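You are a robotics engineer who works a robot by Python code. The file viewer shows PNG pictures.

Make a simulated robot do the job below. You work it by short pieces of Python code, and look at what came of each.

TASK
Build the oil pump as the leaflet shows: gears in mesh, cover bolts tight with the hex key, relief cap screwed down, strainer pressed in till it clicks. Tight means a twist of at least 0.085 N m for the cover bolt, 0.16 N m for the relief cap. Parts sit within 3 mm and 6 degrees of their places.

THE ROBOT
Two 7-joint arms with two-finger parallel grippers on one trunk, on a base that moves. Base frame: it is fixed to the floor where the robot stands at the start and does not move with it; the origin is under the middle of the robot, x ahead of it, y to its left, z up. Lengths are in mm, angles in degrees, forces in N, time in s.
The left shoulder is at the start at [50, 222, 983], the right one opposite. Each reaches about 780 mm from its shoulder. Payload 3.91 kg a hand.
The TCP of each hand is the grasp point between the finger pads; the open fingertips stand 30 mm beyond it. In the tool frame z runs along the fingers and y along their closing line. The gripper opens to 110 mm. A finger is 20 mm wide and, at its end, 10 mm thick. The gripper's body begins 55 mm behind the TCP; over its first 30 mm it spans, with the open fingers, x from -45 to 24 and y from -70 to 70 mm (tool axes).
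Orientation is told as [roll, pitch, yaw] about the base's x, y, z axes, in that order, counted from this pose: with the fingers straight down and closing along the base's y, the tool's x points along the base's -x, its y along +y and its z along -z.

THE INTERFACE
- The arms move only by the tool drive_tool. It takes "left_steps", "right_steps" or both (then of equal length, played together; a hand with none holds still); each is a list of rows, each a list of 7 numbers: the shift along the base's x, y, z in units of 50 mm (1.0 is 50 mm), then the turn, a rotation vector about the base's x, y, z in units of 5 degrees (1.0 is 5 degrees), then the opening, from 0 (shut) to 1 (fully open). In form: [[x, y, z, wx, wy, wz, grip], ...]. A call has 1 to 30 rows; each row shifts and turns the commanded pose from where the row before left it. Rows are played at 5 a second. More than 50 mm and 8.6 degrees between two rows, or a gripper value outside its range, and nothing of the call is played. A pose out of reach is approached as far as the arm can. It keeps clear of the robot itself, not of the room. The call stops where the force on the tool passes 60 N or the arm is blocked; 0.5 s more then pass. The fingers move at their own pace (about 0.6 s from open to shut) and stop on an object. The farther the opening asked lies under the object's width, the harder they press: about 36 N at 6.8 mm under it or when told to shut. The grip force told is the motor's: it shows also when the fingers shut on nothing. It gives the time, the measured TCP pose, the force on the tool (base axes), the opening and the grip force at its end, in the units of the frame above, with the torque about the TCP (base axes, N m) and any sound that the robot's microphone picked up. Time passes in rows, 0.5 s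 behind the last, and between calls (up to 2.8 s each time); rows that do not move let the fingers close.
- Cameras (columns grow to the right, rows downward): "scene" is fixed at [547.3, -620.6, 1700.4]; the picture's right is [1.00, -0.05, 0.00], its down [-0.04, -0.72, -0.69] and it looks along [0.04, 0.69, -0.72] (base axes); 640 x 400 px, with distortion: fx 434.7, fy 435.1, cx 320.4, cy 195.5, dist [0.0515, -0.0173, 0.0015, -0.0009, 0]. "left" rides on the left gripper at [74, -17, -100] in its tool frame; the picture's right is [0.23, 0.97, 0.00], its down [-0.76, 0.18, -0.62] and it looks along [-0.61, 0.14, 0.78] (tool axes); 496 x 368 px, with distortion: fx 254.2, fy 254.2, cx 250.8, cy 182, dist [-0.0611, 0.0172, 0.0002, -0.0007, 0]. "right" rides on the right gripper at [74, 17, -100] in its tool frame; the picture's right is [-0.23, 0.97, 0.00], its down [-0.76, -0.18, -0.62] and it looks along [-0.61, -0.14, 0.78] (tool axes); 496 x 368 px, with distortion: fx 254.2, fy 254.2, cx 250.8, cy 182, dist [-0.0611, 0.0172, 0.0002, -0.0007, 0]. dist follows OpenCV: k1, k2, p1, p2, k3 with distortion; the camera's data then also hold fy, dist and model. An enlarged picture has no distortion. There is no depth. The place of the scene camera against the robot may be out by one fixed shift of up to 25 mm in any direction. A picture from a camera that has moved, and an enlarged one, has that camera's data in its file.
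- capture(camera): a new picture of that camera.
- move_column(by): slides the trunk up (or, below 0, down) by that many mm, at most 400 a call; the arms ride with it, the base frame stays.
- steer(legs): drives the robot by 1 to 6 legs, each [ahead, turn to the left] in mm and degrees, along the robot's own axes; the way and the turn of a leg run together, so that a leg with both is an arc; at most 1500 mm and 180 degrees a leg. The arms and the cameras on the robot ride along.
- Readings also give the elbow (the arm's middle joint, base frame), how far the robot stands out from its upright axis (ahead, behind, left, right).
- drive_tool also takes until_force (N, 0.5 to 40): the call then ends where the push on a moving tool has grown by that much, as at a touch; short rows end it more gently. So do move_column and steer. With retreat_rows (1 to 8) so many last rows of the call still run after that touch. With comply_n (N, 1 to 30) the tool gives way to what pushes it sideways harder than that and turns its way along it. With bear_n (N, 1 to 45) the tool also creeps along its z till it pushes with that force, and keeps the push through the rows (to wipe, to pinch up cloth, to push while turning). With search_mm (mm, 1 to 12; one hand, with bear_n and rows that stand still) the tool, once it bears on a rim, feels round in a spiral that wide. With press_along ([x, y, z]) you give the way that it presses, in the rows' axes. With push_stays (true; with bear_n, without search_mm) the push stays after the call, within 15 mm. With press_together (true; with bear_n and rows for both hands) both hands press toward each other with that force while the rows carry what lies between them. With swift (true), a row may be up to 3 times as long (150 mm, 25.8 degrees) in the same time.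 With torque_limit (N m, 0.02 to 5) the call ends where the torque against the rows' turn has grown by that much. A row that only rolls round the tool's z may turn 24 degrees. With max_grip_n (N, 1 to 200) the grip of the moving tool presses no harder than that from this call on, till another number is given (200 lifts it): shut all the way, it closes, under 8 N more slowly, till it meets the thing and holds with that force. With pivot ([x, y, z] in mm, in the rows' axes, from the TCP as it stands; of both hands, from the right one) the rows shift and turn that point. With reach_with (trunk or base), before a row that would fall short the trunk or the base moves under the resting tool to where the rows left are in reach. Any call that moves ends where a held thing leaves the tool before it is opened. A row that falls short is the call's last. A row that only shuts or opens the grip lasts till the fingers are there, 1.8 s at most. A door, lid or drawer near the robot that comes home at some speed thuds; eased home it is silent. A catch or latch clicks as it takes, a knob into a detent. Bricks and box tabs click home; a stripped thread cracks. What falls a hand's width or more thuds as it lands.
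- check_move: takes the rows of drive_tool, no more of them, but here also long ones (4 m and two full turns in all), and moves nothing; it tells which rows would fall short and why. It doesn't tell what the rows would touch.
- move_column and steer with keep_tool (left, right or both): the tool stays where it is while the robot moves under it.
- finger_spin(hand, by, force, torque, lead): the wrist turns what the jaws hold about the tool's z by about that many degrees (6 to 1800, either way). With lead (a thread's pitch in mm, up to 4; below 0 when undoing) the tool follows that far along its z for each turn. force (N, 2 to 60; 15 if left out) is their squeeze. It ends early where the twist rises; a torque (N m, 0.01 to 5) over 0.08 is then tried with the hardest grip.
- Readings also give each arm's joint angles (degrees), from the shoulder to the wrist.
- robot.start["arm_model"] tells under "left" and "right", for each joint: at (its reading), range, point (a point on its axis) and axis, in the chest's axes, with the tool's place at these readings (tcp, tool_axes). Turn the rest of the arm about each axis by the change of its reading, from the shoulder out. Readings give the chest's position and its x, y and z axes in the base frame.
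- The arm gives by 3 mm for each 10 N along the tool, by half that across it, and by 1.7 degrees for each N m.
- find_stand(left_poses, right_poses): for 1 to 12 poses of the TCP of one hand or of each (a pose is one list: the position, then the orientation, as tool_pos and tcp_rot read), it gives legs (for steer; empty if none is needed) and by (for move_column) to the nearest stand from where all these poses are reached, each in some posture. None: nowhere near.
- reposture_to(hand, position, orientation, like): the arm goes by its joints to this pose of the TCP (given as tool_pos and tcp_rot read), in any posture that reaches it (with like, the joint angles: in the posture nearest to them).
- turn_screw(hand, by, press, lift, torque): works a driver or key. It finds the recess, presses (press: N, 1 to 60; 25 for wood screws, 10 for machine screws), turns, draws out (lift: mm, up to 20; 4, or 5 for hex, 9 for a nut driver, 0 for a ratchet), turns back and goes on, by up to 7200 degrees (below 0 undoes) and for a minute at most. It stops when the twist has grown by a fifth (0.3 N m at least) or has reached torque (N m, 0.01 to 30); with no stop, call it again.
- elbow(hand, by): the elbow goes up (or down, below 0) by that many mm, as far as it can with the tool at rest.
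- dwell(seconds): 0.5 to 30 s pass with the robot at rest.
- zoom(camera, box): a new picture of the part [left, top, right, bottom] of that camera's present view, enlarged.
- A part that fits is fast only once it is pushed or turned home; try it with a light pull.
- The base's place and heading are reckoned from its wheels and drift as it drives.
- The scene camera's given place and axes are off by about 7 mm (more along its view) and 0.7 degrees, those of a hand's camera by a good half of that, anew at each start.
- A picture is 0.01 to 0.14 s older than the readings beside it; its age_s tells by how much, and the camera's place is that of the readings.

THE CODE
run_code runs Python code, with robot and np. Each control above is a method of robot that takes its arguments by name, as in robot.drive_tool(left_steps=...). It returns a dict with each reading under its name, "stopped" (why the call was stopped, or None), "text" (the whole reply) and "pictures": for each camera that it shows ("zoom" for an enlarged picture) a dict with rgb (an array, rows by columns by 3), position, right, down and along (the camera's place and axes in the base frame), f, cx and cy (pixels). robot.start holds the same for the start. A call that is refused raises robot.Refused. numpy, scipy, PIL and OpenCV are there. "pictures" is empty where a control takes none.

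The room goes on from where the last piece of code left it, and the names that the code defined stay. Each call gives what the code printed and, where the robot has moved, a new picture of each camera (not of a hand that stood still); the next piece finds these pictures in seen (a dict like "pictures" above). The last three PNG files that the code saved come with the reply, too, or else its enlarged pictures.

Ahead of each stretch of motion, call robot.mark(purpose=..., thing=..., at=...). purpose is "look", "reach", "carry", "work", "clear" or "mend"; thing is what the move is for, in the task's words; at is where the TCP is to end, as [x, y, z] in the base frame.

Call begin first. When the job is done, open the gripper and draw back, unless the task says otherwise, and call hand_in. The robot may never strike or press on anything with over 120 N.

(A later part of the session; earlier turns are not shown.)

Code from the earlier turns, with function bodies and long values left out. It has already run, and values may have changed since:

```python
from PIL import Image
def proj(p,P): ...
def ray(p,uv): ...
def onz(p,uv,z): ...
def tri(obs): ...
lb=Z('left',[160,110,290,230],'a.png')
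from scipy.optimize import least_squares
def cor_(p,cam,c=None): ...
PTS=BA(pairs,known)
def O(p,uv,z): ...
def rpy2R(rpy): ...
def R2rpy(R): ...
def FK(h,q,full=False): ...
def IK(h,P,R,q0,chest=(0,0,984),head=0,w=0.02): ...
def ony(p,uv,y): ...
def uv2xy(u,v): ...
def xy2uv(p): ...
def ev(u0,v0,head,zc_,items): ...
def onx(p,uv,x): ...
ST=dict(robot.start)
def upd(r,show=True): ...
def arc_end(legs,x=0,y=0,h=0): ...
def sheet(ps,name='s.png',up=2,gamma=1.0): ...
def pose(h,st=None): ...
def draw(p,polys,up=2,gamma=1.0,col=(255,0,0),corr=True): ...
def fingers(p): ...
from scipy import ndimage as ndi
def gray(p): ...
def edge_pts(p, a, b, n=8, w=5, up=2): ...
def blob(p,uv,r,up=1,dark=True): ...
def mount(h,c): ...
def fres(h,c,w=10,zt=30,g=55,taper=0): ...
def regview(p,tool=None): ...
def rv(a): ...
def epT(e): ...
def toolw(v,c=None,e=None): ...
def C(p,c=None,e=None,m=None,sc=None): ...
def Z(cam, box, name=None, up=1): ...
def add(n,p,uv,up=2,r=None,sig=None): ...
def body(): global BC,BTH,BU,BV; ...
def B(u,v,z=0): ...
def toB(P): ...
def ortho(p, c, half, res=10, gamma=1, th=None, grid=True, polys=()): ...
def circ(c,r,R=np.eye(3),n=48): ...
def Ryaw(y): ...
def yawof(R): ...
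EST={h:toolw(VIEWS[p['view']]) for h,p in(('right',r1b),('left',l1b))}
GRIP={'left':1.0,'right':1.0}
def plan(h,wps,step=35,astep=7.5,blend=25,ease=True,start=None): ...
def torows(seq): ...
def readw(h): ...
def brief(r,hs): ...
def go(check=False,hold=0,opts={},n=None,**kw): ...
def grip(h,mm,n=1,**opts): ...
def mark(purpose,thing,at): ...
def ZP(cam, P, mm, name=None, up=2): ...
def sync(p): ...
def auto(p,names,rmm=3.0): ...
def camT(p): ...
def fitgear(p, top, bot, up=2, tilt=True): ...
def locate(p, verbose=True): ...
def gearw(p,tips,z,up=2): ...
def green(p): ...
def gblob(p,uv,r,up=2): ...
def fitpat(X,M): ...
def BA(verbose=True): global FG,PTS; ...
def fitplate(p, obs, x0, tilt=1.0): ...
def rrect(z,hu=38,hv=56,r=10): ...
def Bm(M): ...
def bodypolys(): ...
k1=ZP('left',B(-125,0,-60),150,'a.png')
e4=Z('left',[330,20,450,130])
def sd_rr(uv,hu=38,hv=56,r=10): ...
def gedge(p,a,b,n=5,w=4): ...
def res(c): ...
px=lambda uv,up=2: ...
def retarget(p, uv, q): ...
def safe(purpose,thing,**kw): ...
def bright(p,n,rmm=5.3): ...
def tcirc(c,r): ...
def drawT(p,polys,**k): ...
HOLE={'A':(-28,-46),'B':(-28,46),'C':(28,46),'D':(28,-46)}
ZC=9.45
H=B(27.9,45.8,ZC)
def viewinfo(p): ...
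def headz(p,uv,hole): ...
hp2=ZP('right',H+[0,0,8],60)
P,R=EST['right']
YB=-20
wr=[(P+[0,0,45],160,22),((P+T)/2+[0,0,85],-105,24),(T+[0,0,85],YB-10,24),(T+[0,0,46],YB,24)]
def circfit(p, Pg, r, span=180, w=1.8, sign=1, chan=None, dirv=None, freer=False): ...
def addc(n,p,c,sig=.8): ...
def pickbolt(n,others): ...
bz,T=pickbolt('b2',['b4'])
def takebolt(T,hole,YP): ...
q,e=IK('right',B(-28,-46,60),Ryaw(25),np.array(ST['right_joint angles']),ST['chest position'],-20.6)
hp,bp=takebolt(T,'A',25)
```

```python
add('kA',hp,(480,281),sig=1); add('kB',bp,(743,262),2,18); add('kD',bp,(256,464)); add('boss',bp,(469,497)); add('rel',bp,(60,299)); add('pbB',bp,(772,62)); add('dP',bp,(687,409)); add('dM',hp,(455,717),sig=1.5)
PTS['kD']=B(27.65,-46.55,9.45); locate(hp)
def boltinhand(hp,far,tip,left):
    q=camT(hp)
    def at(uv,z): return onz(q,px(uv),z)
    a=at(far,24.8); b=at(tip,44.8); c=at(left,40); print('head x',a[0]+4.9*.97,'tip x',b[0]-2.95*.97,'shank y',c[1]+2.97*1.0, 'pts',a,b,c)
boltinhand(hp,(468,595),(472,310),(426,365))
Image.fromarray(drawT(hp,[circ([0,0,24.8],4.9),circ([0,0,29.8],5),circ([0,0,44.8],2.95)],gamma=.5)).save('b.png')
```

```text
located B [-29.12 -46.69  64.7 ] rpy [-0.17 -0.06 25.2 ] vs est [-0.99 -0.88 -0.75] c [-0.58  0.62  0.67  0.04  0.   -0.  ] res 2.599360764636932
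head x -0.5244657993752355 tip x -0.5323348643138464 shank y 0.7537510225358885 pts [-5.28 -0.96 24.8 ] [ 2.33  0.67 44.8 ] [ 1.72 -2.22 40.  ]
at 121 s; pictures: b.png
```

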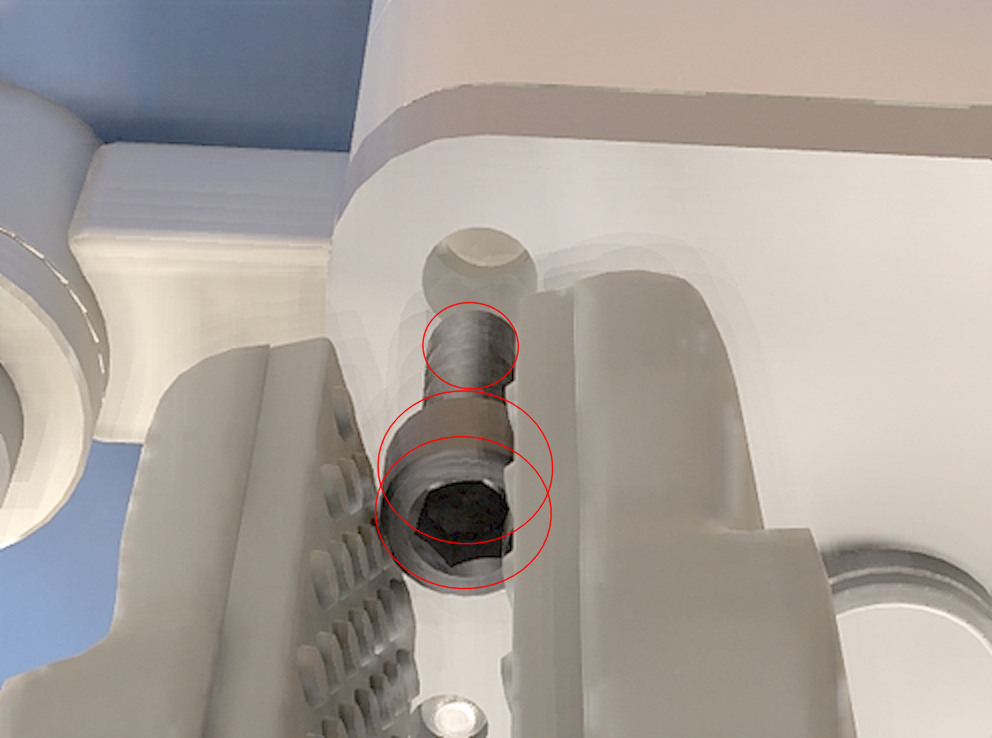

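```python
def roll(h,deg,per=20,pivot=None,hold=0,**opts):
    P,R=pose(h); z=R[:,2]; n=int(np.ceil(abs(deg)/per)); w=np.ones(n)
    rows=[[0,0,0]+[float(a) for a in z*deg/n/5]+[GRIP[h]]]*n+[[0,0,0,0,0,0,GRIP[h]]]*hold
    if pivot is not None: opts['pivot']=[float(a) for a in R@pivot]
    r=upd(robot.drive_tool(**{h+'_steps':rows},**opts),False); brief(r,[h]); EST[h]=readw(h); return r
def startbolt(hole,off):
    P,R=EST['right']; Rt=Ryaw(yawof(R)); H=B(HOLE[hole][0]-.1,HOLE[hole][1]-.2,ZC); T=H-Rt@np.r_[off,0]
    mark('carry','cover bolt',T+[0,0,34])
    r=go(right=[(T+[0,0,49],Rt),(T+[0,0,31],Rt)],step=2.8,blend=0,ease=False,opts=dict(until_force=3))
    z=toB(readw('right')[0])[2]; print('z',z)
    return z
z=startbolt('A',[-.4,.1])
if z<46:
    mark('work','cover bolt',EST['right'][0]-[0,0,1])
    roll('right',168-ST['right_joint angles'][6]-4,pivot=np.array([-.35,.1,0]),bear_n=3)
hp=ZP('right',B(*HOLE['A'],ZC+8),60,'a.png'); viewinfo(hp)
```

```text
t 123.4 stopped: stopped in row 9 (right hand): the force on the tool changed by as much as was asked; the commanded pose now lies on the row's line, as far along as the tool got
  | right joints allow a turn about the tool's z of: [320.0, -20.0]
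  | stopped in row 9 (right hand): the force on the tool changed by as much as was asked; the commanded pose now lies on the row's line, as far along as the tool got
  right read [676.03  80.96 956.9 ] B [-28.31 -45.17  44.62] rpy [-0.1   0.4  25.25] read-est [-0.06  1.23  4.17] gap 9.0 gf 20.9
     F [0.6, 0.6, 0.0] None T [-0.02, 0.0, -0.02] q [92.8, 11.5, -99.1, 89.8, -87.2, 81.8, -148.1]
  est reset right
z 44.62071803504557
t 127.1 stopped: None
  | right joints allow a turn about the tool's z of: [10.0, -330.0]
  right read [677.02  80.14 956.1 ] B [-27.48 -46.15  43.82] rpy [ 0.6   0.3  72.65] read-est [ 0.99 -0.82 -0.8 ] gap 9.0 gf 21.3
     F [-2.4, 0.9, 2.7] None T [0.0, 0.06, -0.01] q [94.7, 11.0, -101.8, 89.3, -84.7, 79.7, 163.9]
view tool [-27.48 -46.15  43.82] cam [-27.56 -46.52  43.7 ] avg [-27.52 -46.34  43.76] [ 0.54  0.36 72.59]
at 127 s; pictures: scene, right, a.png
```

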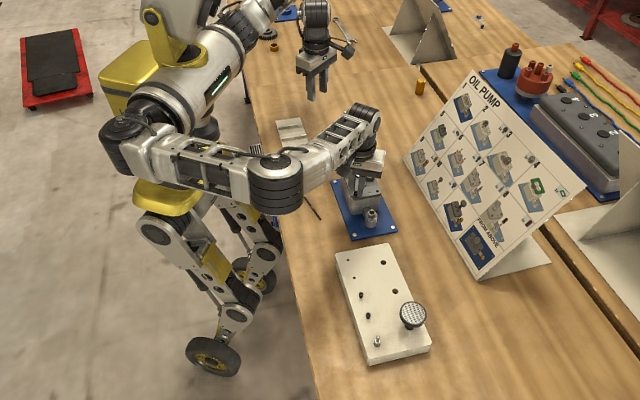

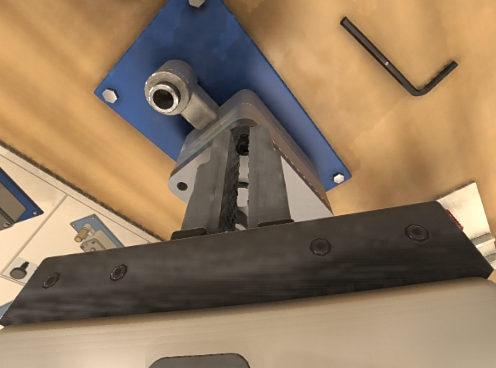

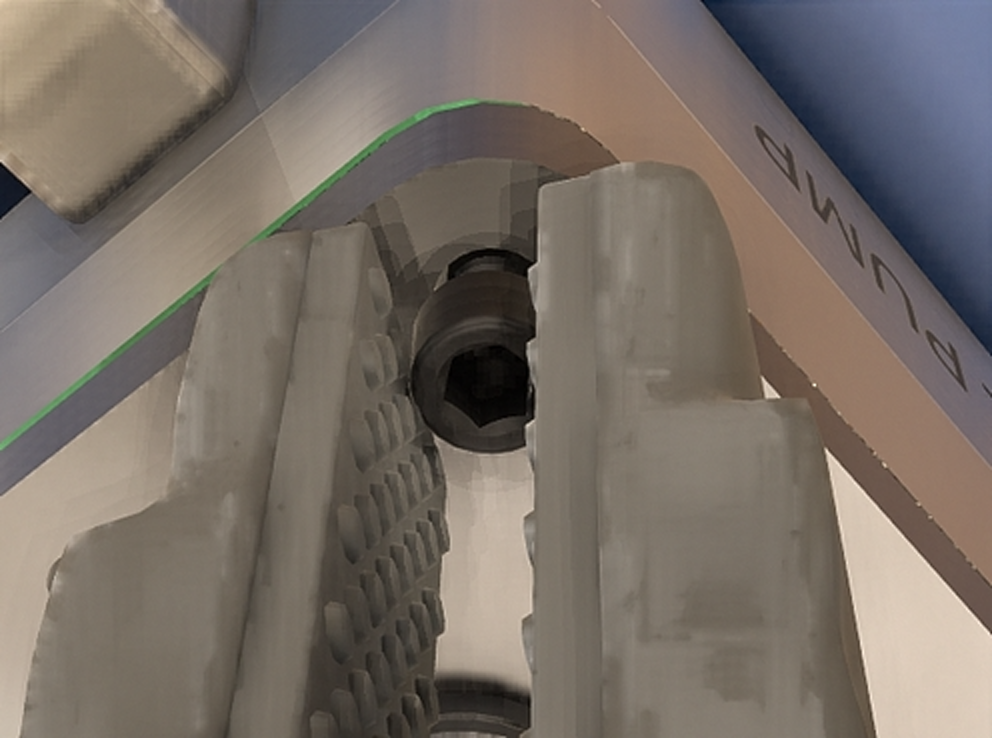

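```python
def pulltest():
    P,R=EST['right']; z0=P[2]; mark('work','cover bolt',P)
    r=go(right=[(P+[0,0,3.0],)],step=.8,ease=False,hold=1,opts=dict(until_force=6))
    dz=readw('right')[0][2]-z0; print('dz',dz,'held' if r['stopped'] else 'NOT STOPPED'); return r['stopped'] is not None
def tonext(T,thing,yend,hover=46,gap=24):
    P,R=EST['right']; y0=yawof(R); y0=y0 if y0<yend else y0-360
    mark('clear','cover bolt',P+[0,0,40]); grip('right',20)
    ys=np.linspace(y0,yend,11)
    wr=[(P+[0,0,42],ys[1],22),(P*.67+T*.33+[0,0,75],ys[4],gap),(P*.33+T*.67+[0,0,85],ys[7],gap),(T+[0,0,hover+36],ys[9],gap),(T+[0,0,hover],yend,gap)]
    safe('reach',thing,right=wr,blend=20,astep=18,opts=dict(swift=True))
if pulltest():
    tonext(PTS['b3'],'cover bolt',YB)
    bz=ZP('right',PTS['b3'],50,'a.png')
```

```text
t 128.3 stopped: None
  | right joints allow a turn about the tool's z of: [10.0, -330.0]
  right read [677.02  80.14 956.1 ] B [-27.48 -46.15  43.82] rpy [ 0.7   0.3  73.15] read-est [ 0.  0. -3.] gap 9.0 gf 20.9
     F [-2.4, 0.9, -4.2] None T [0.02, 0.05, 0.0] q [94.7, 11.0, -101.7, 89.3, -84.6, 79.8, 163.6]
dz 0.0 NOT STOPPED
at 128 s; pictures: scene
```

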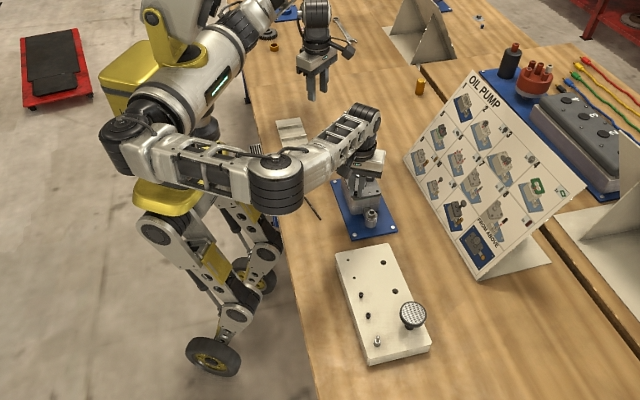

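```python
def pulltest():
    P,R=EST['right']; z0=P[2]; mark('work','cover bolt',P)
    r=go(right=[(P+[0,0,3.0],)],step=1.5,ease=False)
    dz=readw('right')[0][2]-z0; ok=dz<1.2 and ST['right_wrist_force'][2]<-2; print('dz',dz,'held',ok); EST['right']=(P+[0,0,1.8],R); return ok
EST['right']=(EST['right'][0]-[0,0,1.2],EST['right'][1])
tonext(PTS['b3'],'cover bolt',YB)
bz,T=pickbolt('b3',[]); Image.fromarray(draw(bz,[circ(T-[0,0,.4],4.9)])).save('c.png')
z2=ZP('right',PTS['pl']-[0,0,10],70,'a.png')
```

```text
t 129.3 stopped: None
  | right joints allow a turn about the tool's z of: [10.0, -330.0]
  right read [677.12  80.04 956.2 ] B [-27.4  -46.27  43.92] rpy [ 0.5   0.3  72.85] read-est [ 0.1 -0.1 -1.7] gap 20.1 gf 0.1
     F [0.7, 0.1, -1.0] [-0.17, 0.13, -0.12] T [0.02, -0.03, -0.02] q [94.7, 11.1, -101.7, 89.4, -84.7, 79.7, 163.7]
t 133.1 stopped: None
  | right joints allow a turn about the tool's z of: [310.0, -30.0]
  right read [ 659.97 -177.01  941.  ] B [ -89.07 -296.4    28.72] rpy [ -0.3    0.   -19.45] read-est [ 1.12 -0.61 -0.01] gap 23.9 gf 0.0
     F [0.2, -0.8, -0.4] None T [0.02, 0.01, 0.03] q [87.5, 44.2, -95.5, 87.2, -91.7, 82.9, -138.0]
circfit [ -89.47 -296.5   -17.67] shift [ 0.74 -0.77  0.  ] r 4.9 mad 0.039
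located B [ -89.28 -296.04   27.84] rpy [ -0.36  -0.06 -19.62] vs est [ 0.84 -0.29 -0.89] c [-0.57  0.63 -0.42  0.    0.   -0.  ] res 0.1148677805362297
circfit [ -90.07 -295.6   -17.67] shift [-0.    0.01  0.  ] r 4.9 mad 0.044
at 133 s; pictures: scene, right, c.png, a.png
```

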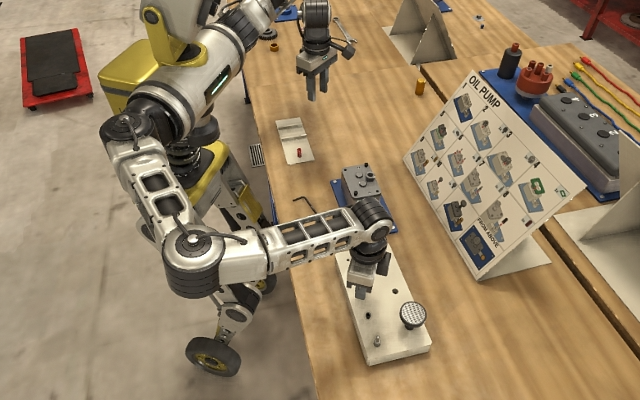

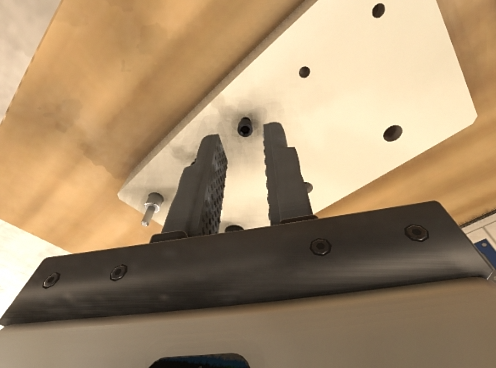

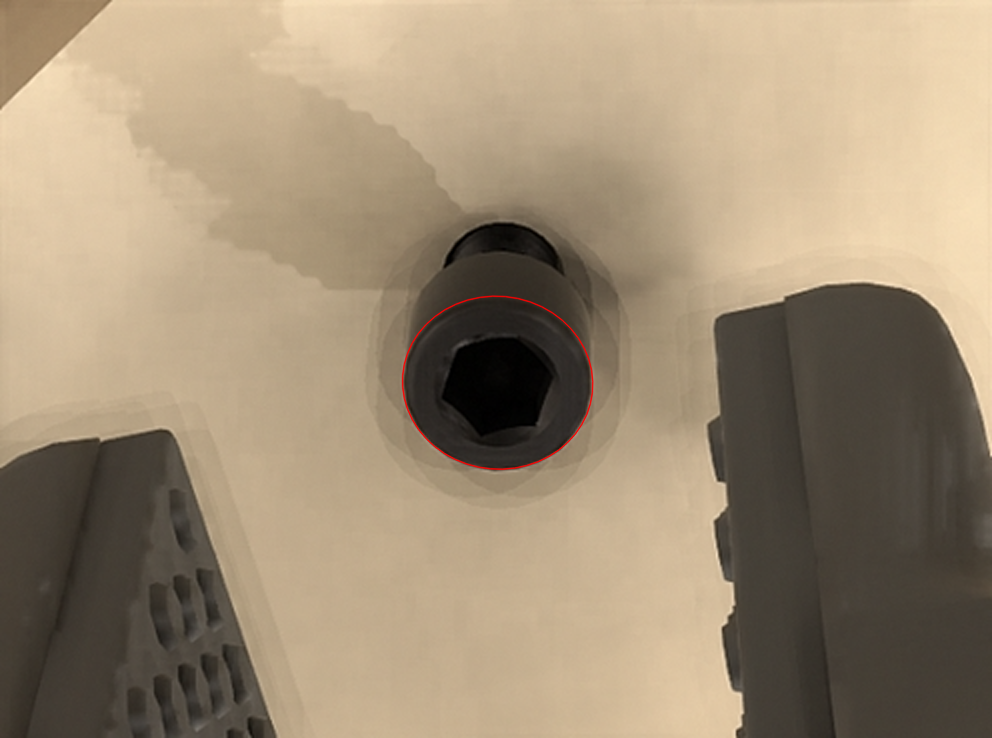

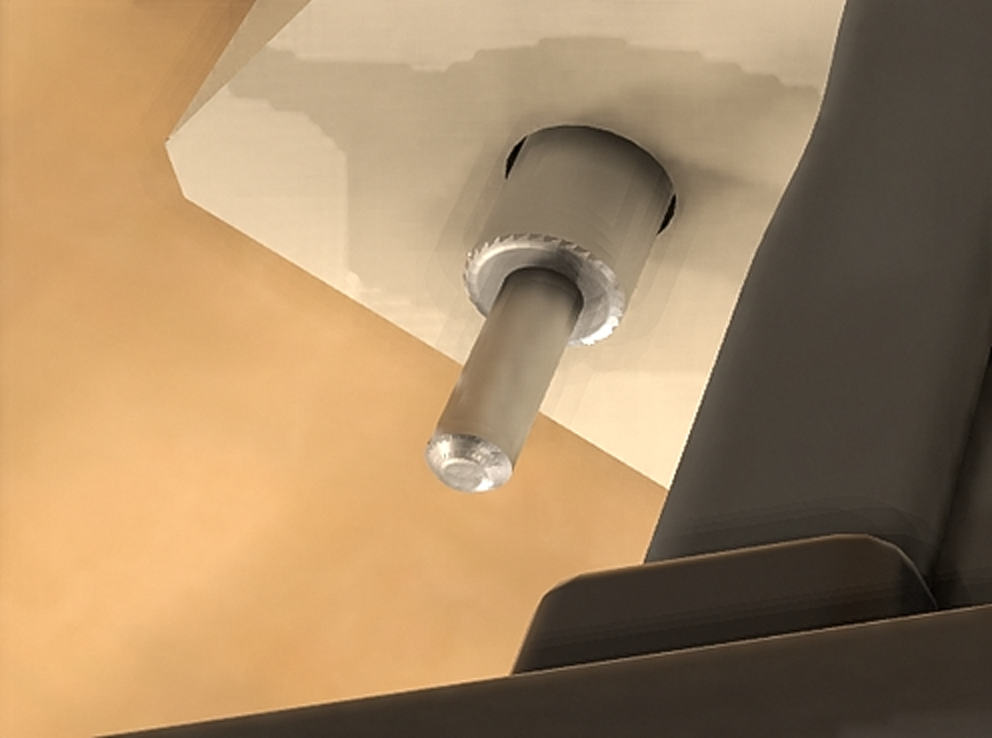

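```python
add('pl',z2,(463,472),sig=1.5); locate(bz); T=circfit(bz,PTS['b3']-[0,0,.4],4.9,95)+[0,0,.4]
q,e=IK('right',B(-28,46,60),Ryaw(50),np.array(ST['right_joint angles']),ST['chest position'],-20.6); print(q)
hp,bp=takebolt(T,'B',50)
```

```text
located B [ -89.3  -296.08   27.77] rpy [ -0.34  -0.06 -19.66] vs est [-0.   -0.04 -0.07] c [-0.57  0.59 -0.49  0.02  0.   -0.04] res 0.7295794743132168
circfit [ -90.1  -295.59  -17.67] shift [-0.04  0.01  0.  ] r 4.9 mad 0.041
[  94.87   -1.45  -98.45   87.04  -84.64   81.72 -162.86]
t 134.5 stopped: None
  | right joints allow a turn about the tool's z of: [310.0, -30.0]
  right read [ 658.08 -176.38  920.9 ] B [ -90.82 -295.45    8.62] rpy [  0.    -0.2  -19.85] read-est [-0.73  0.01  1.59] gap 17.8 gf 0.1
     F [-0.1, 0.2, -0.3] None T [0.0, 0.01, 0.02] q [85.3, 44.2, -96.1, 87.0, -93.0, 80.4, -137.7]
t 135.3 stopped: None
  | right joints allow a turn about the tool's z of: [310.0, -30.0]
  right read [ 658.08 -176.38  920.9 ] B [ -90.82 -295.45    8.62] rpy [  0.    -0.2  -19.85] read-est [-0.73  0.01  1.59] gap 9.0 gf 22.6
     F [0.3, 0.1, 0.2] [0.01, -0.02, -0.08] T [0.03, -0.03, 0.01] q [85.3, 44.2, -96.1, 87.0, -93.0, 80.3, -137.7]
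t 136.2 stopped: None
  | right joints allow a turn about the tool's z of: [310.0, -30.0]
  right read [ 657.86 -177.17  943.  ] B [ -91.16 -296.2    30.72] rpy [ -0.    -0.3  -19.95] read-est [-0.94 -0.78  1.69] gap 9.0 gf 22.4
     F [1.1, -0.5, -0.1] None T [0.02, 0.0, -0.01] q [87.9, 44.9, -94.8, 88.1, -91.4, 83.6, -137.5]
t 139.5 stopped: None
  | right joints allow a turn about the tool's z of: [330.0, -10.0]
  right read [659.4  169.75 978.6 ] B [-29.22  45.15  66.32] rpy [ 0.1  -0.4  50.35] read-est [-1.06 -1.05  0.87] gap 9.0 gf 21.7
     F [0.7, -0.5, 0.2] None T [-0.04, 0.0, -0.01] q [91.7, -0.6, -92.0, 87.5, -88.2, 87.7, -162.9]
at 139 s; pictures: scene, right, a.png, b.png
```

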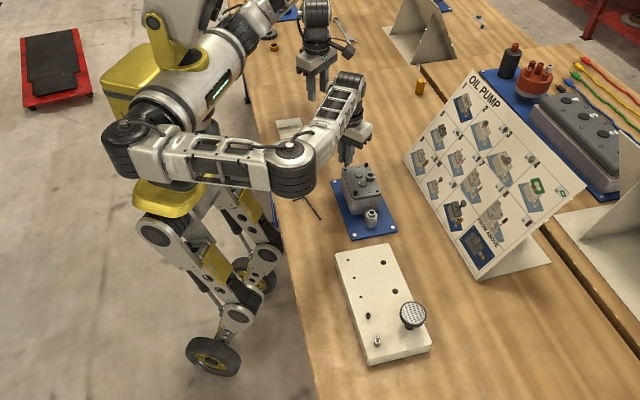

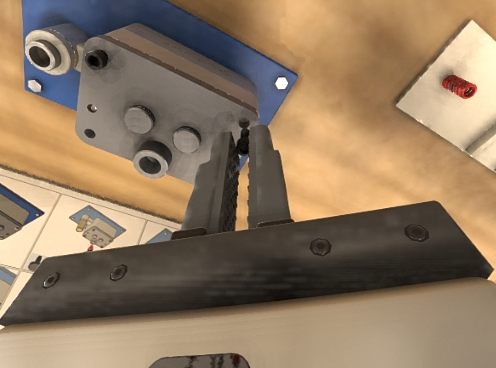

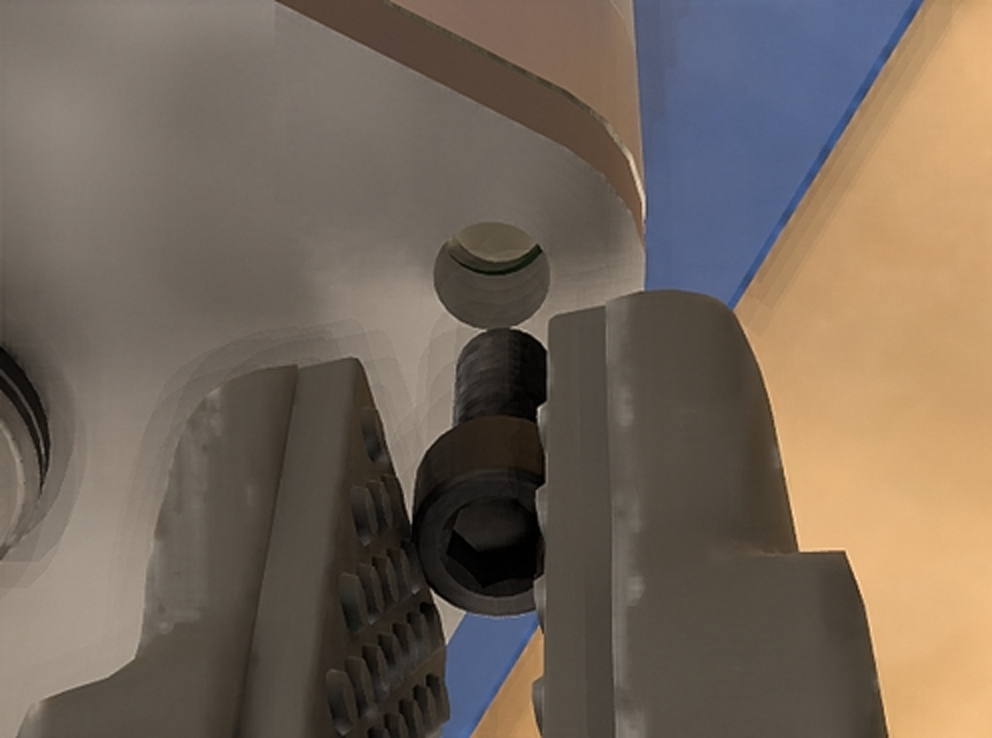

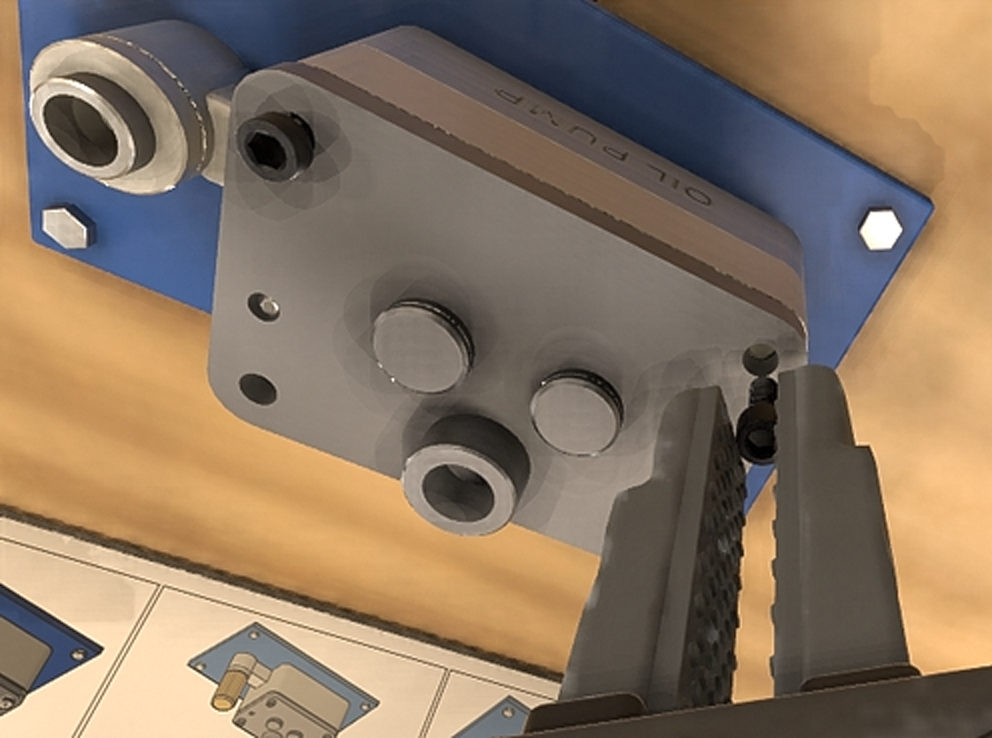

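```python
add('kB',hp,(491.5,275.5),sig=1); add('kD',bp,(258,388),2,17); add('boss',bp,(458,491)); add('rel',bp,(80,131)); add('pbB',bp,(881,229)); add('pbD',bp,(64,228)); add('dM',bp,(269,305)); locate(hp)
boltinhand(hp,(500,617),(502,328),(456,385))
sp3=ZP('right',PTS['spr'],60,'c.png')
z=startbolt('B',[-.3,.1])
if z<46.5:
    mark('work','cover bolt',EST['right'][0]-[0,0,1])
    roll('right',160-ST['right_joint angles'][6],pivot=np.array([-.3,.1,0]),bear_n=3)
    ok=pulltest()
hp=ZP('right',B(*HOLE['B'],ZC+8),60,'a.png'); viewinfo(hp)
```

```text
located B [-28.52  45.99  66.31] rpy [ 0.21 -0.49 50.24] vs est [-0.51 -0.1   0.86] c [-0.05  0.38  0.07  0.03 -0.01  0.01] res 1.8498635935540304
head x -0.4231214211133505 tip x -0.3919450845032135 shank y 0.7404854105520804 pts [-5.18 -0.88 24.8 ] [ 2.47  0.64 44.8 ] [ 1.77 -2.23 40.  ]
t 142.1 stopped: stopped in row 10 (right hand): the force on the tool changed by as much as was asked; the commanded pose now lies on the row's line, as far along as the tool got
  | right joints allow a turn about the tool's z of: [330.0, -10.0]
  | stopped in row 10 (right hand): the force on the tool changed by as much as was asked; the commanded pose now lies on the row's line, as far along as the tool got
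  right read [660.59 169.13 957.4 ] B [-28.16  44.34  45.12] rpy [-0.1   0.1  50.35] read-est [ 0.31 -1.16  4.67] gap 9.0 gf 22.0
     F [0.4, 0.1, -0.5] None T [-0.02, 0.02, 0.01] q [89.9, -0.9, -93.9, 87.2, -90.0, 86.1, -162.8]
  est reset right
z 45.12071803504557
t 146.1 stopped: None
  | right joints allow a turn about the tool's z of: [10.0, -330.0]
  right read [659.3  169.65 956.4 ] B [-29.34  45.07  44.12] rpy [-0.4   0.4  87.05] read-est [-1.29  0.52 -1.  ] gap 9.0 gf 22.4
     F [3.1, 1.4, 3.0] None T [0.05, -0.07, 0.01] q [89.1, -1.1, -93.3, 87.2, -91.2, 87.0, 160.6]
t 146.7 stopped: None
  | right joints allow a turn about the tool's z of: [10.0, -330.0]
  right read [659.3  169.55 956.4 ] B [-29.36  44.98  44.12] rpy [-0.4   0.4  87.15] read-est [-0.  -0.1 -3. ] gap 9.0 gf 21.8
     F [2.3, 1.2, -4.6] None T [0.04, -0.09, -0.02] q [89.2, -1.0, -93.3, 87.3, -91.2, 86.9, 160.5]
dz 0.0 held True
view tool [-29.36  44.98  44.12] cam [-28.66  44.79  44.79] avg [-29.01  44.88  44.45] [-0.3   0.33 87.01]
at 147 s; pictures: scene, right, c.png, a.png
```

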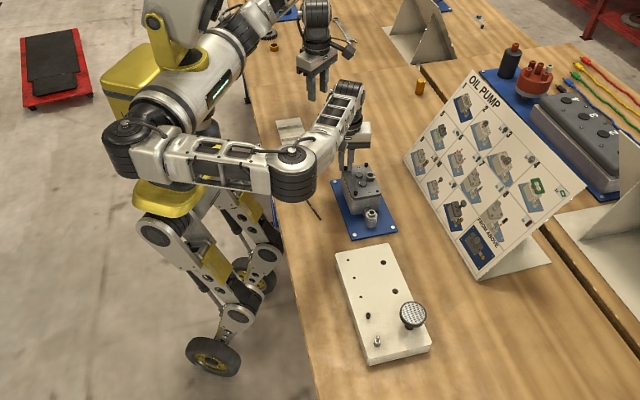

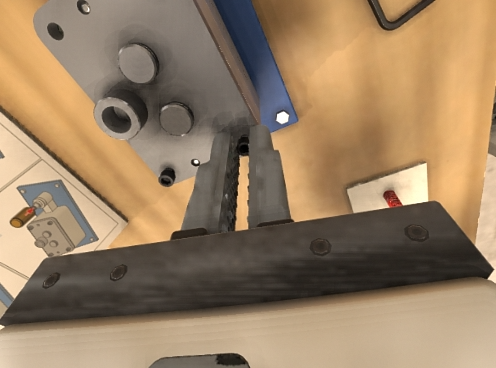

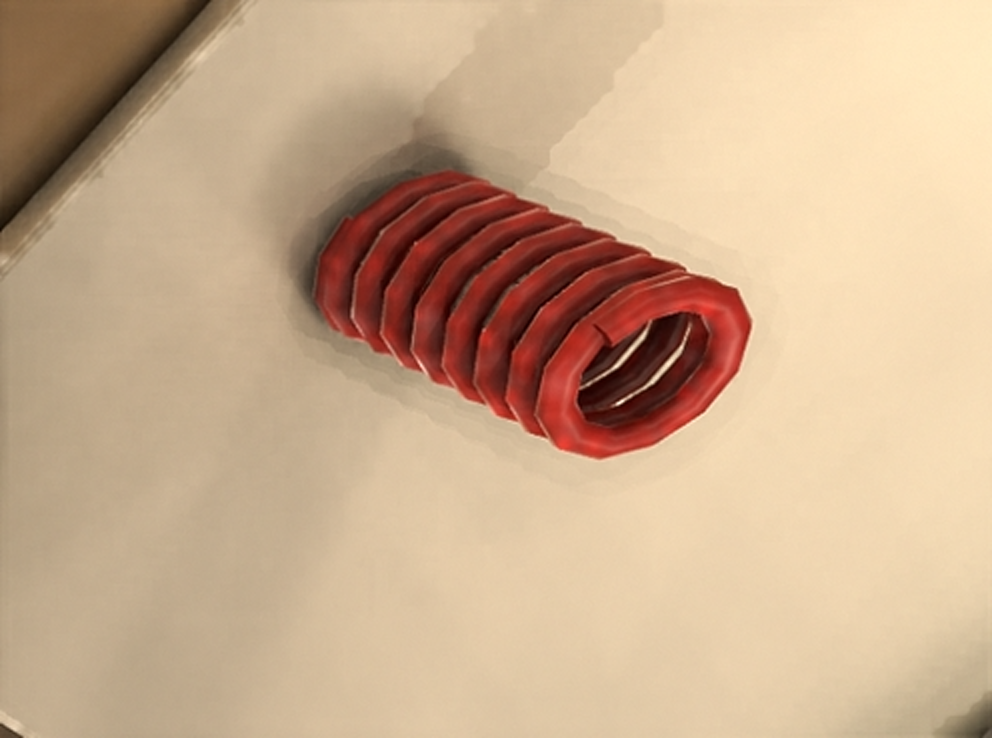

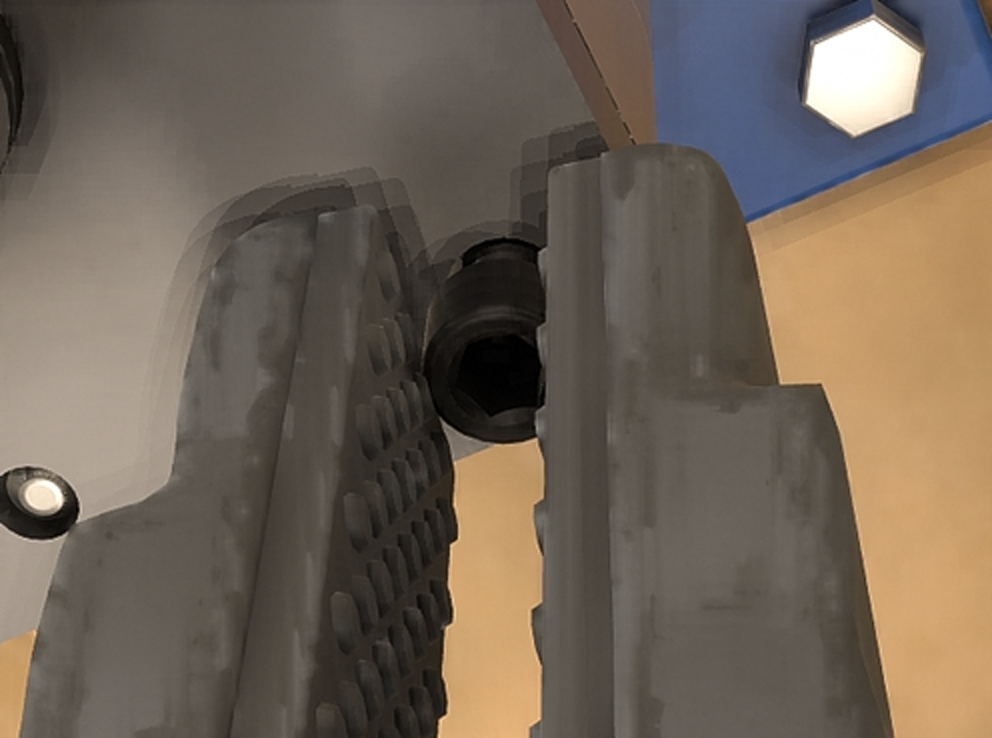

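```python
add('spr',sp3,(645,368),sig=2)
YB=-25
tonext(PTS['b4'],'cover bolt',YB)
bz,T=pickbolt('b4',[]); Image.fromarray(draw(bz,[circ(T-[0,0,.4],4.9)])).save('c.png')
q,e=IK('right',B(28,-46,60),Ryaw(30),np.array(ST['right_joint angles']),ST['chest position'],-20.6); print(q)
assert np.linalg.norm(T-PTS['b4'])<1
hp,bp=takebolt(T,'D',30)
```

```text
t 147.7 stopped: None
  | right joints allow a turn about the tool's z of: [10.0, -330.0]
  right read [659.3  169.55 956.4 ] B [-29.36  44.98  44.12] rpy [-0.3   0.4  87.25] read-est [-0.  -0.1 -1.8] gap 20.0 gf 0.0
     F [1.7, 0.0, 0.4] [0.32, -0.09, 0.06] T [0.01, 0.0, -0.01] q [89.2, -1.1, -93.3, 87.1, -91.1, 86.9, 160.4]
t 151.4 stopped: None
  | right joints allow a turn about the tool's z of: [310.0, -30.0]
  right read [ 666.89 -224.13  940.4 ] B [ -90.46 -344.01   28.12] rpy [  0.3    0.1  -24.45] read-est [-0.25 -0.57 -0.25] gap 23.3 gf 0.1
     F [-0.3, 0.6, -0.2] None T [0.01, 0.0, -0.01] q [84.0, 45.4, -87.9, 78.9, -93.4, 86.9, -142.7]
circfit [ -89.57 -344.68  -18.02] shift [ 0.74 -1.08  0.  ] r 4.9 mad 0.027
located B [ -90.43 -343.25   27.69] rpy [  0.33   0.04 -24.57] vs est [-0.35  0.17 -0.68] c [-0.55  0.89 -0.51  0.01  0.    0.  ] res 0.13603412892450706
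circfit [ -90.12 -343.48  -18.02] shift [-0.01  0.01  0.  ] r 4.9 mad 0.03
[  94.44    3.35  -98.02   72.2   -83.38   84.   -162.41]
t 152.6 stopped: None
  | right joints allow a turn about the tool's z of: [310.0, -30.0]
  right read [ 668.39 -224.15  921.4 ] B [ -88.98 -344.29    9.12] rpy [ -0.1   -0.1  -25.05] read-est [ 1.26 -0.6   2.45] gap 18.5 gf 0.0
     F [-0.2, -0.8, 0.0] None T [-0.03, -0.02, -0.02] q [82.5, 44.7, -89.9, 78.0, -94.3, 83.8, -142.1]
t 153.4 stopped: None
  | right joints allow a turn about the tool's z of: [310.0, -30.0]
  right read [ 668.49 -224.06  921.4 ] B [ -88.87 -344.21    9.12] rpy [ -0.1   -0.2  -24.95] read-est [ 1.36 -0.51  2.45] gap 9.0 gf 21.1
     F [-0.2, 0.2, -0.2] [0.16, 0.24, 0.12] T [-0.03, 0.01, 0.01] q [82.5, 44.7, -89.9, 78.0, -94.3, 83.8, -142.1]
t 154.3 stopped: None
  | right joints allow a turn about the tool's z of: [310.0, -30.0]
  right read [ 667.1  -223.33  941.6 ] B [ -90.11 -343.26   29.32] rpy [ -0.1   -0.1  -25.05] read-est [-0.03  0.22  0.65] gap 9.0 gf 21.3
     F [-0.4, -0.9, -0.7] None T [-0.02, -0.04, 0.0] q [84.6, 45.2, -89.0, 79.0, -93.4, 86.4, -141.8]
t 157.3 stopped: None
  | right joints allow a turn about the tool's z of: [330.0, -10.0]
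  right read [731.89  90.04 979.5 ] B [ 28.28 -45.97  67.22] rpy [-0.1  -0.1  29.85] read-est [0.27 0.08 1.77] gap 9.0 gf 21.4
     F [-0.3, -0.9, -0.7] None T [-0.03, -0.01, 0.02] q [88.1, 3.7, -88.0, 72.4, -92.6, 91.1, -161.9]
at 157 s; pictures: scene, right, c.png, a.png, b.png
```

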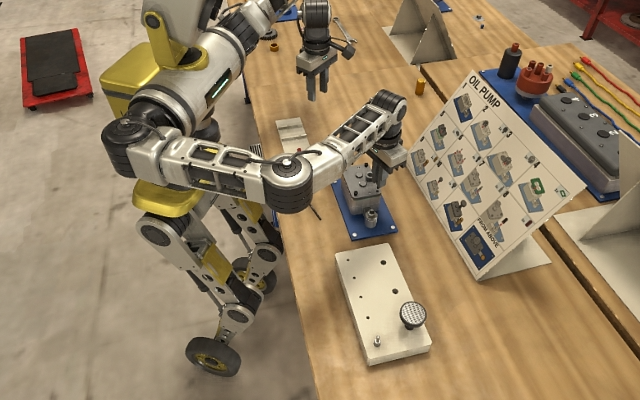

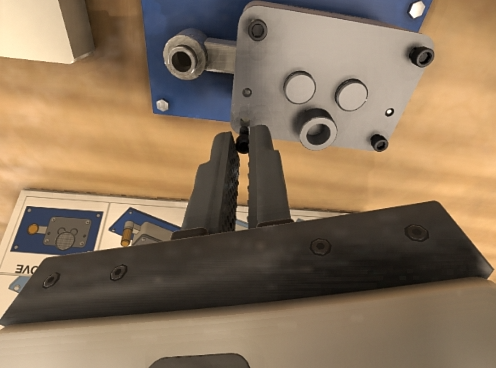

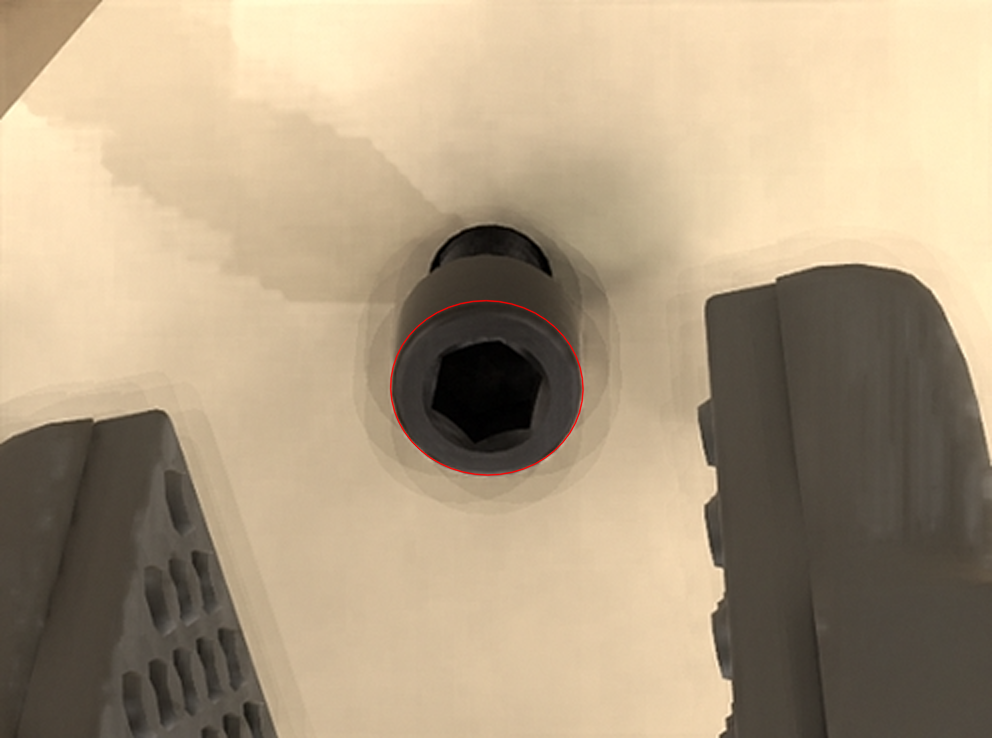

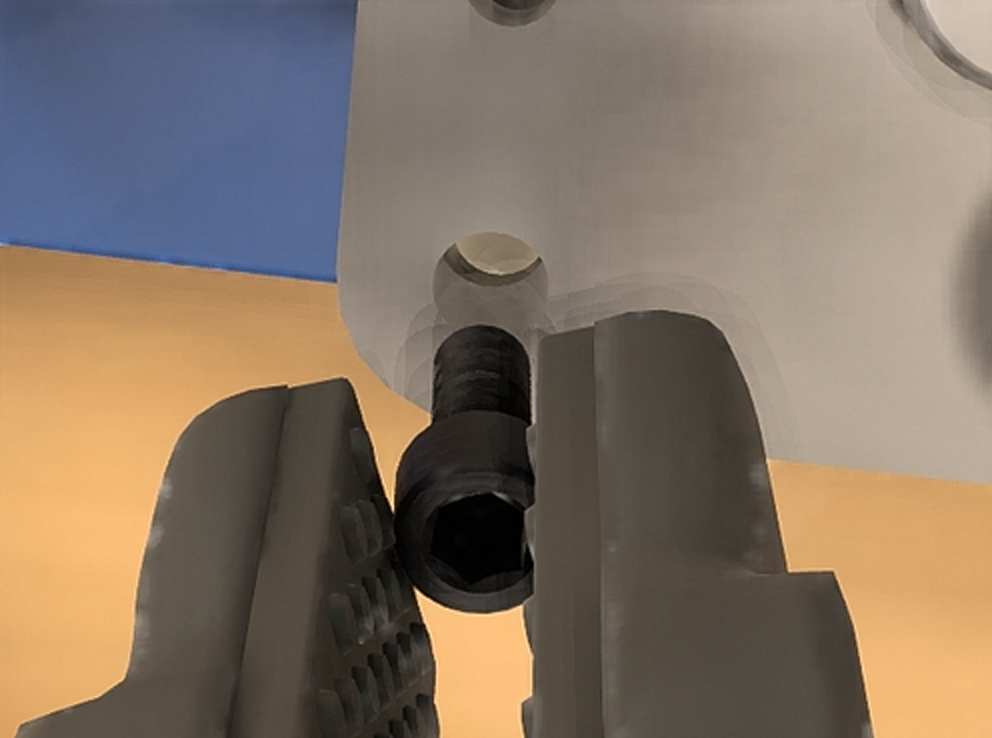

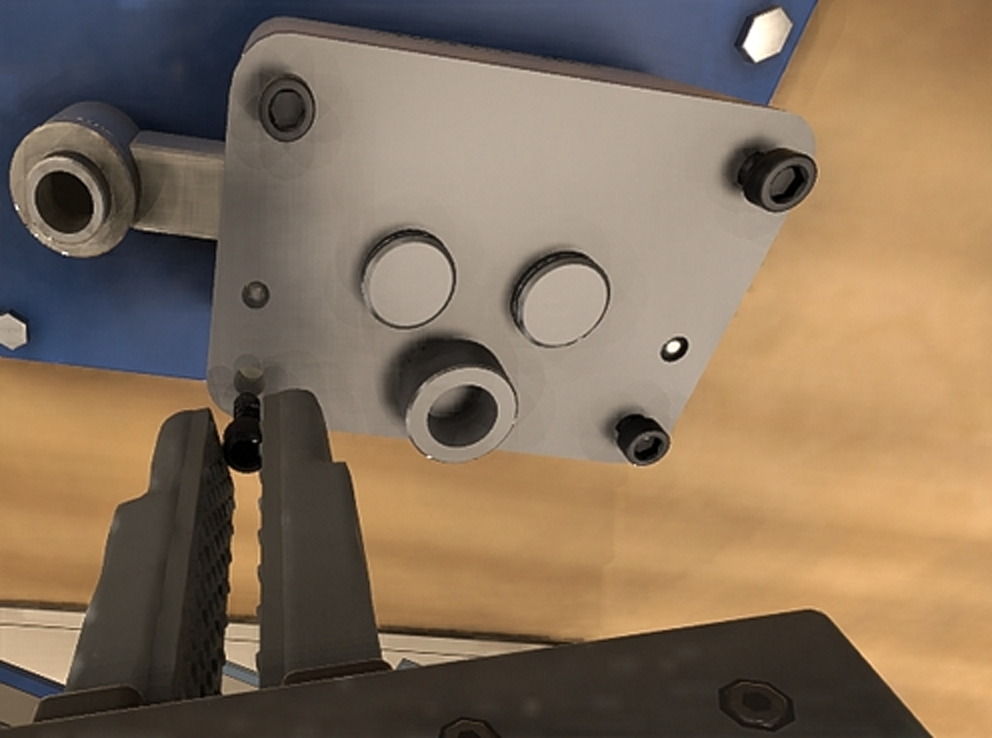

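```python
add('kD',hp,(491,285),sig=1.2); add('boss',bp,(462,414)); add('rel',bp,(65,202)); add('pbB',bp,(766,35)); add('dP',bp,(672,347)); add('dM',bp,(256,292),sig=1.5); locate(hp)
boltinhand(hp,(478,611),(483,325),(434,385))
for k,uv in(('B',(788,182)),('C',(648,444))): headz(bp,uv,k)
z=startbolt('D',[.3,0.05])
if z<47:
    mark('work','cover bolt',EST['right'][0]-[0,0,1])
    roll('right',160-ST['right_joint angles'][6],pivot=np.array([.2,.05,0]),bear_n=3)
    ok=pulltest()
hp=ZP('right',B(*HOLE['D'],ZC+8),60,'a.png'); viewinfo(hp)
```

```text
located B [ 28.41 -46.22  66.42] rpy [-0.09 -0.24 29.71] vs est [ 0.44 -0.15  0.97] c [-0.15 -0.07 -0.77  0.01  0.01 -0.01] res 1.9198920260734238
head x 1.394009465473502 tip x 1.2171418777420722 shank y 0.4093209501705757 pts [-3.36 -1.09 24.8 ] [ 4.08  0.51 44.8 ] [ 3.22 -2.56 40.  ]
head top [-28.21  46.04  19.07] above cover 9.62005998829311
head top [27.68 46.24 17.6 ] above cover 8.15448400346843
t 159.9 stopped: stopped in row 10 (right hand): the force on the tool changed by as much as was asked; the commanded pose now lies on the row's line, as far along as the tool got
  | right joints allow a turn about the tool's z of: [340.0, -10.0]
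  | stopped in row 10 (right hand): the force on the tool changed by as much as was asked; the commanded pose now lies on the row's line, as far along as the tool got
  right read [732.31  91.03 956.7 ] B [ 28.86 -45.06  44.42] rpy [ 0.1   0.1  29.75] read-est [0.46 1.19 3.97] gap 9.0 gf 21.8
     F [-0.3, 0.2, 0.5] None T [0.02, -0.01, -0.02] q [86.2, 3.3, -89.2, 71.4, -93.6, 89.4, -162.4]
  est reset right
z 44.42071803504564
t 163.8 stopped: None
  | right joints allow a turn about the tool's z of: [10.0, -330.0]
  right read [733.11  91.02 956.3 ] B [ 29.65 -45.21  44.02] rpy [ 0.4   0.   67.55] read-est [ 0.8  -0.01 -0.4 ] gap 8.9 gf 21.0
     F [-2.3, -0.2, 3.1] None T [0.0, 0.06, -0.02] q [80.8, 2.9, -81.4, 71.2, -100.9, 94.8, 159.1]
t 164.3 stopped: None
  | right joints allow a turn about the tool's z of: [10.0, -330.0]
  right read [733.11  91.02 956.3 ] B [ 29.65 -45.21  44.02] rpy [ 0.4   0.1  67.35] read-est [ 0.  0. -3.] gap 8.9 gf 20.6
     F [0.0, -0.4, -4.8] None T [0.03, -0.01, -0.03] q [80.9, 2.9, -81.4, 71.4, -100.9, 94.9, 159.4]
dz 0.0 held True
view tool [ 29.65 -45.21  44.02] cam [ 27.48 -45.27  44.79] avg [ 28.56 -45.24  44.41] [ 0.51  0.06 67.25]
at 164 s; pictures: scene, right, a.png
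```

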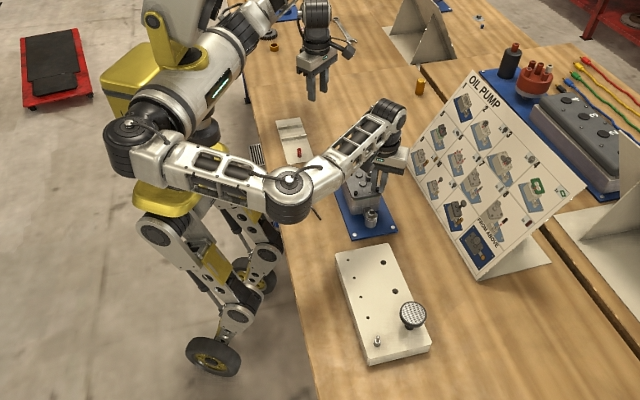

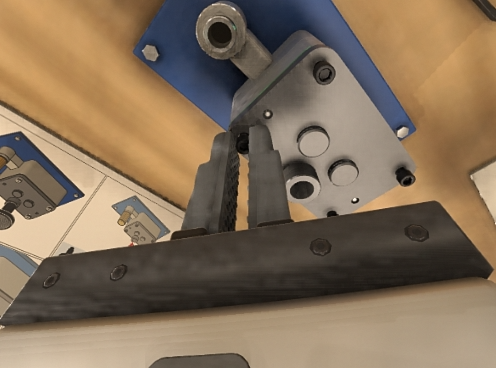

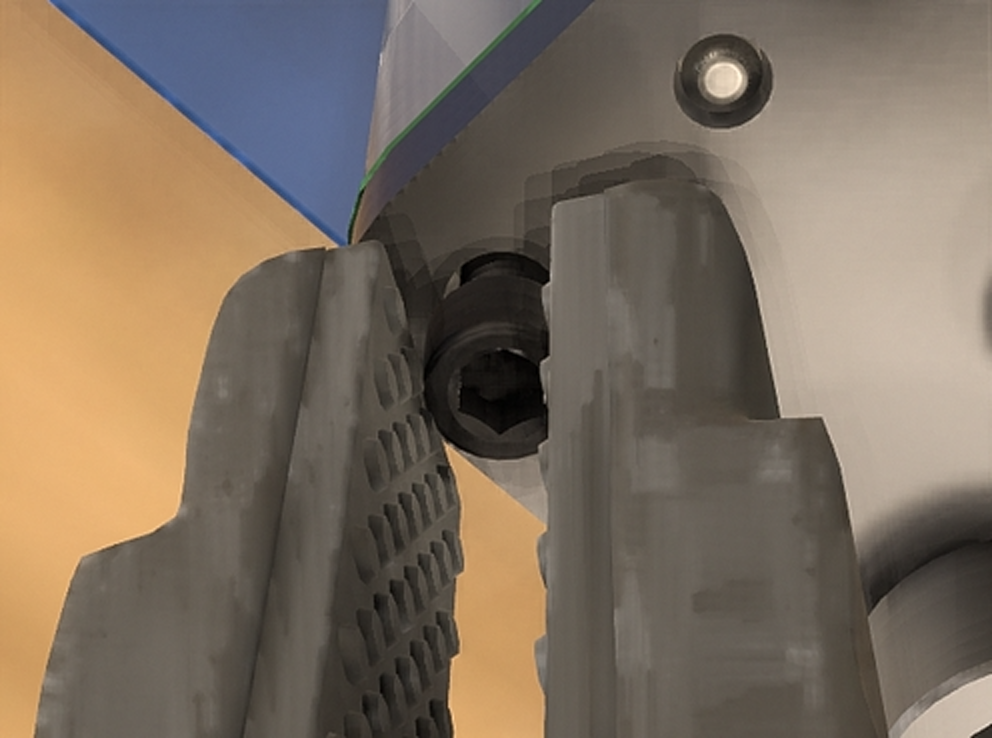

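```python
BA(False); body(); print(toB(PTS['k5']),PTS['k5'],PTS['keytip'])
sk=ZP('scene',PTS['k5'],130)
K5=PTS['k5'].copy()
sheet([ortho(p,[K5[0],K5[1],zz],(60,35),8,gamma=.6) for p,zz in((k1,853),(e4,853))],'a.png',1)
sheet([ortho(p,[K5[0],K5[1],zz],(60,35),8,gamma=.6) for p,zz in((lb,853),(sk,853))],'b.png',1)
```

```text
cost 68.0 n 366 scene [  3.32  19.85 -13.48  -0.67   0.16   0.58] 
mnt {'right': array([-1.9 ,  3.02,  0.43,  0.07, -0.02, -0.54]), 'left': array([ 0.11,  2.92, -3.8 , -0.19, -0.07, -0.12])} fg [ 9.7  30.01 55.83] ep {0: array([ 5.14, -7.48, -0.28]), 1: array([0., 0., 0.]), 2: array([-1.65, -7.01, -0.98])}
body [696.07 130.39 912.38] 10.039312290915571 55.99329786508192 91.99500218698931
[-128.79   -0.43  -56.53] [569.33 107.51 855.86] [589.86  65.02 852.3 ]
at 164 s; pictures: a.png, b.png
```

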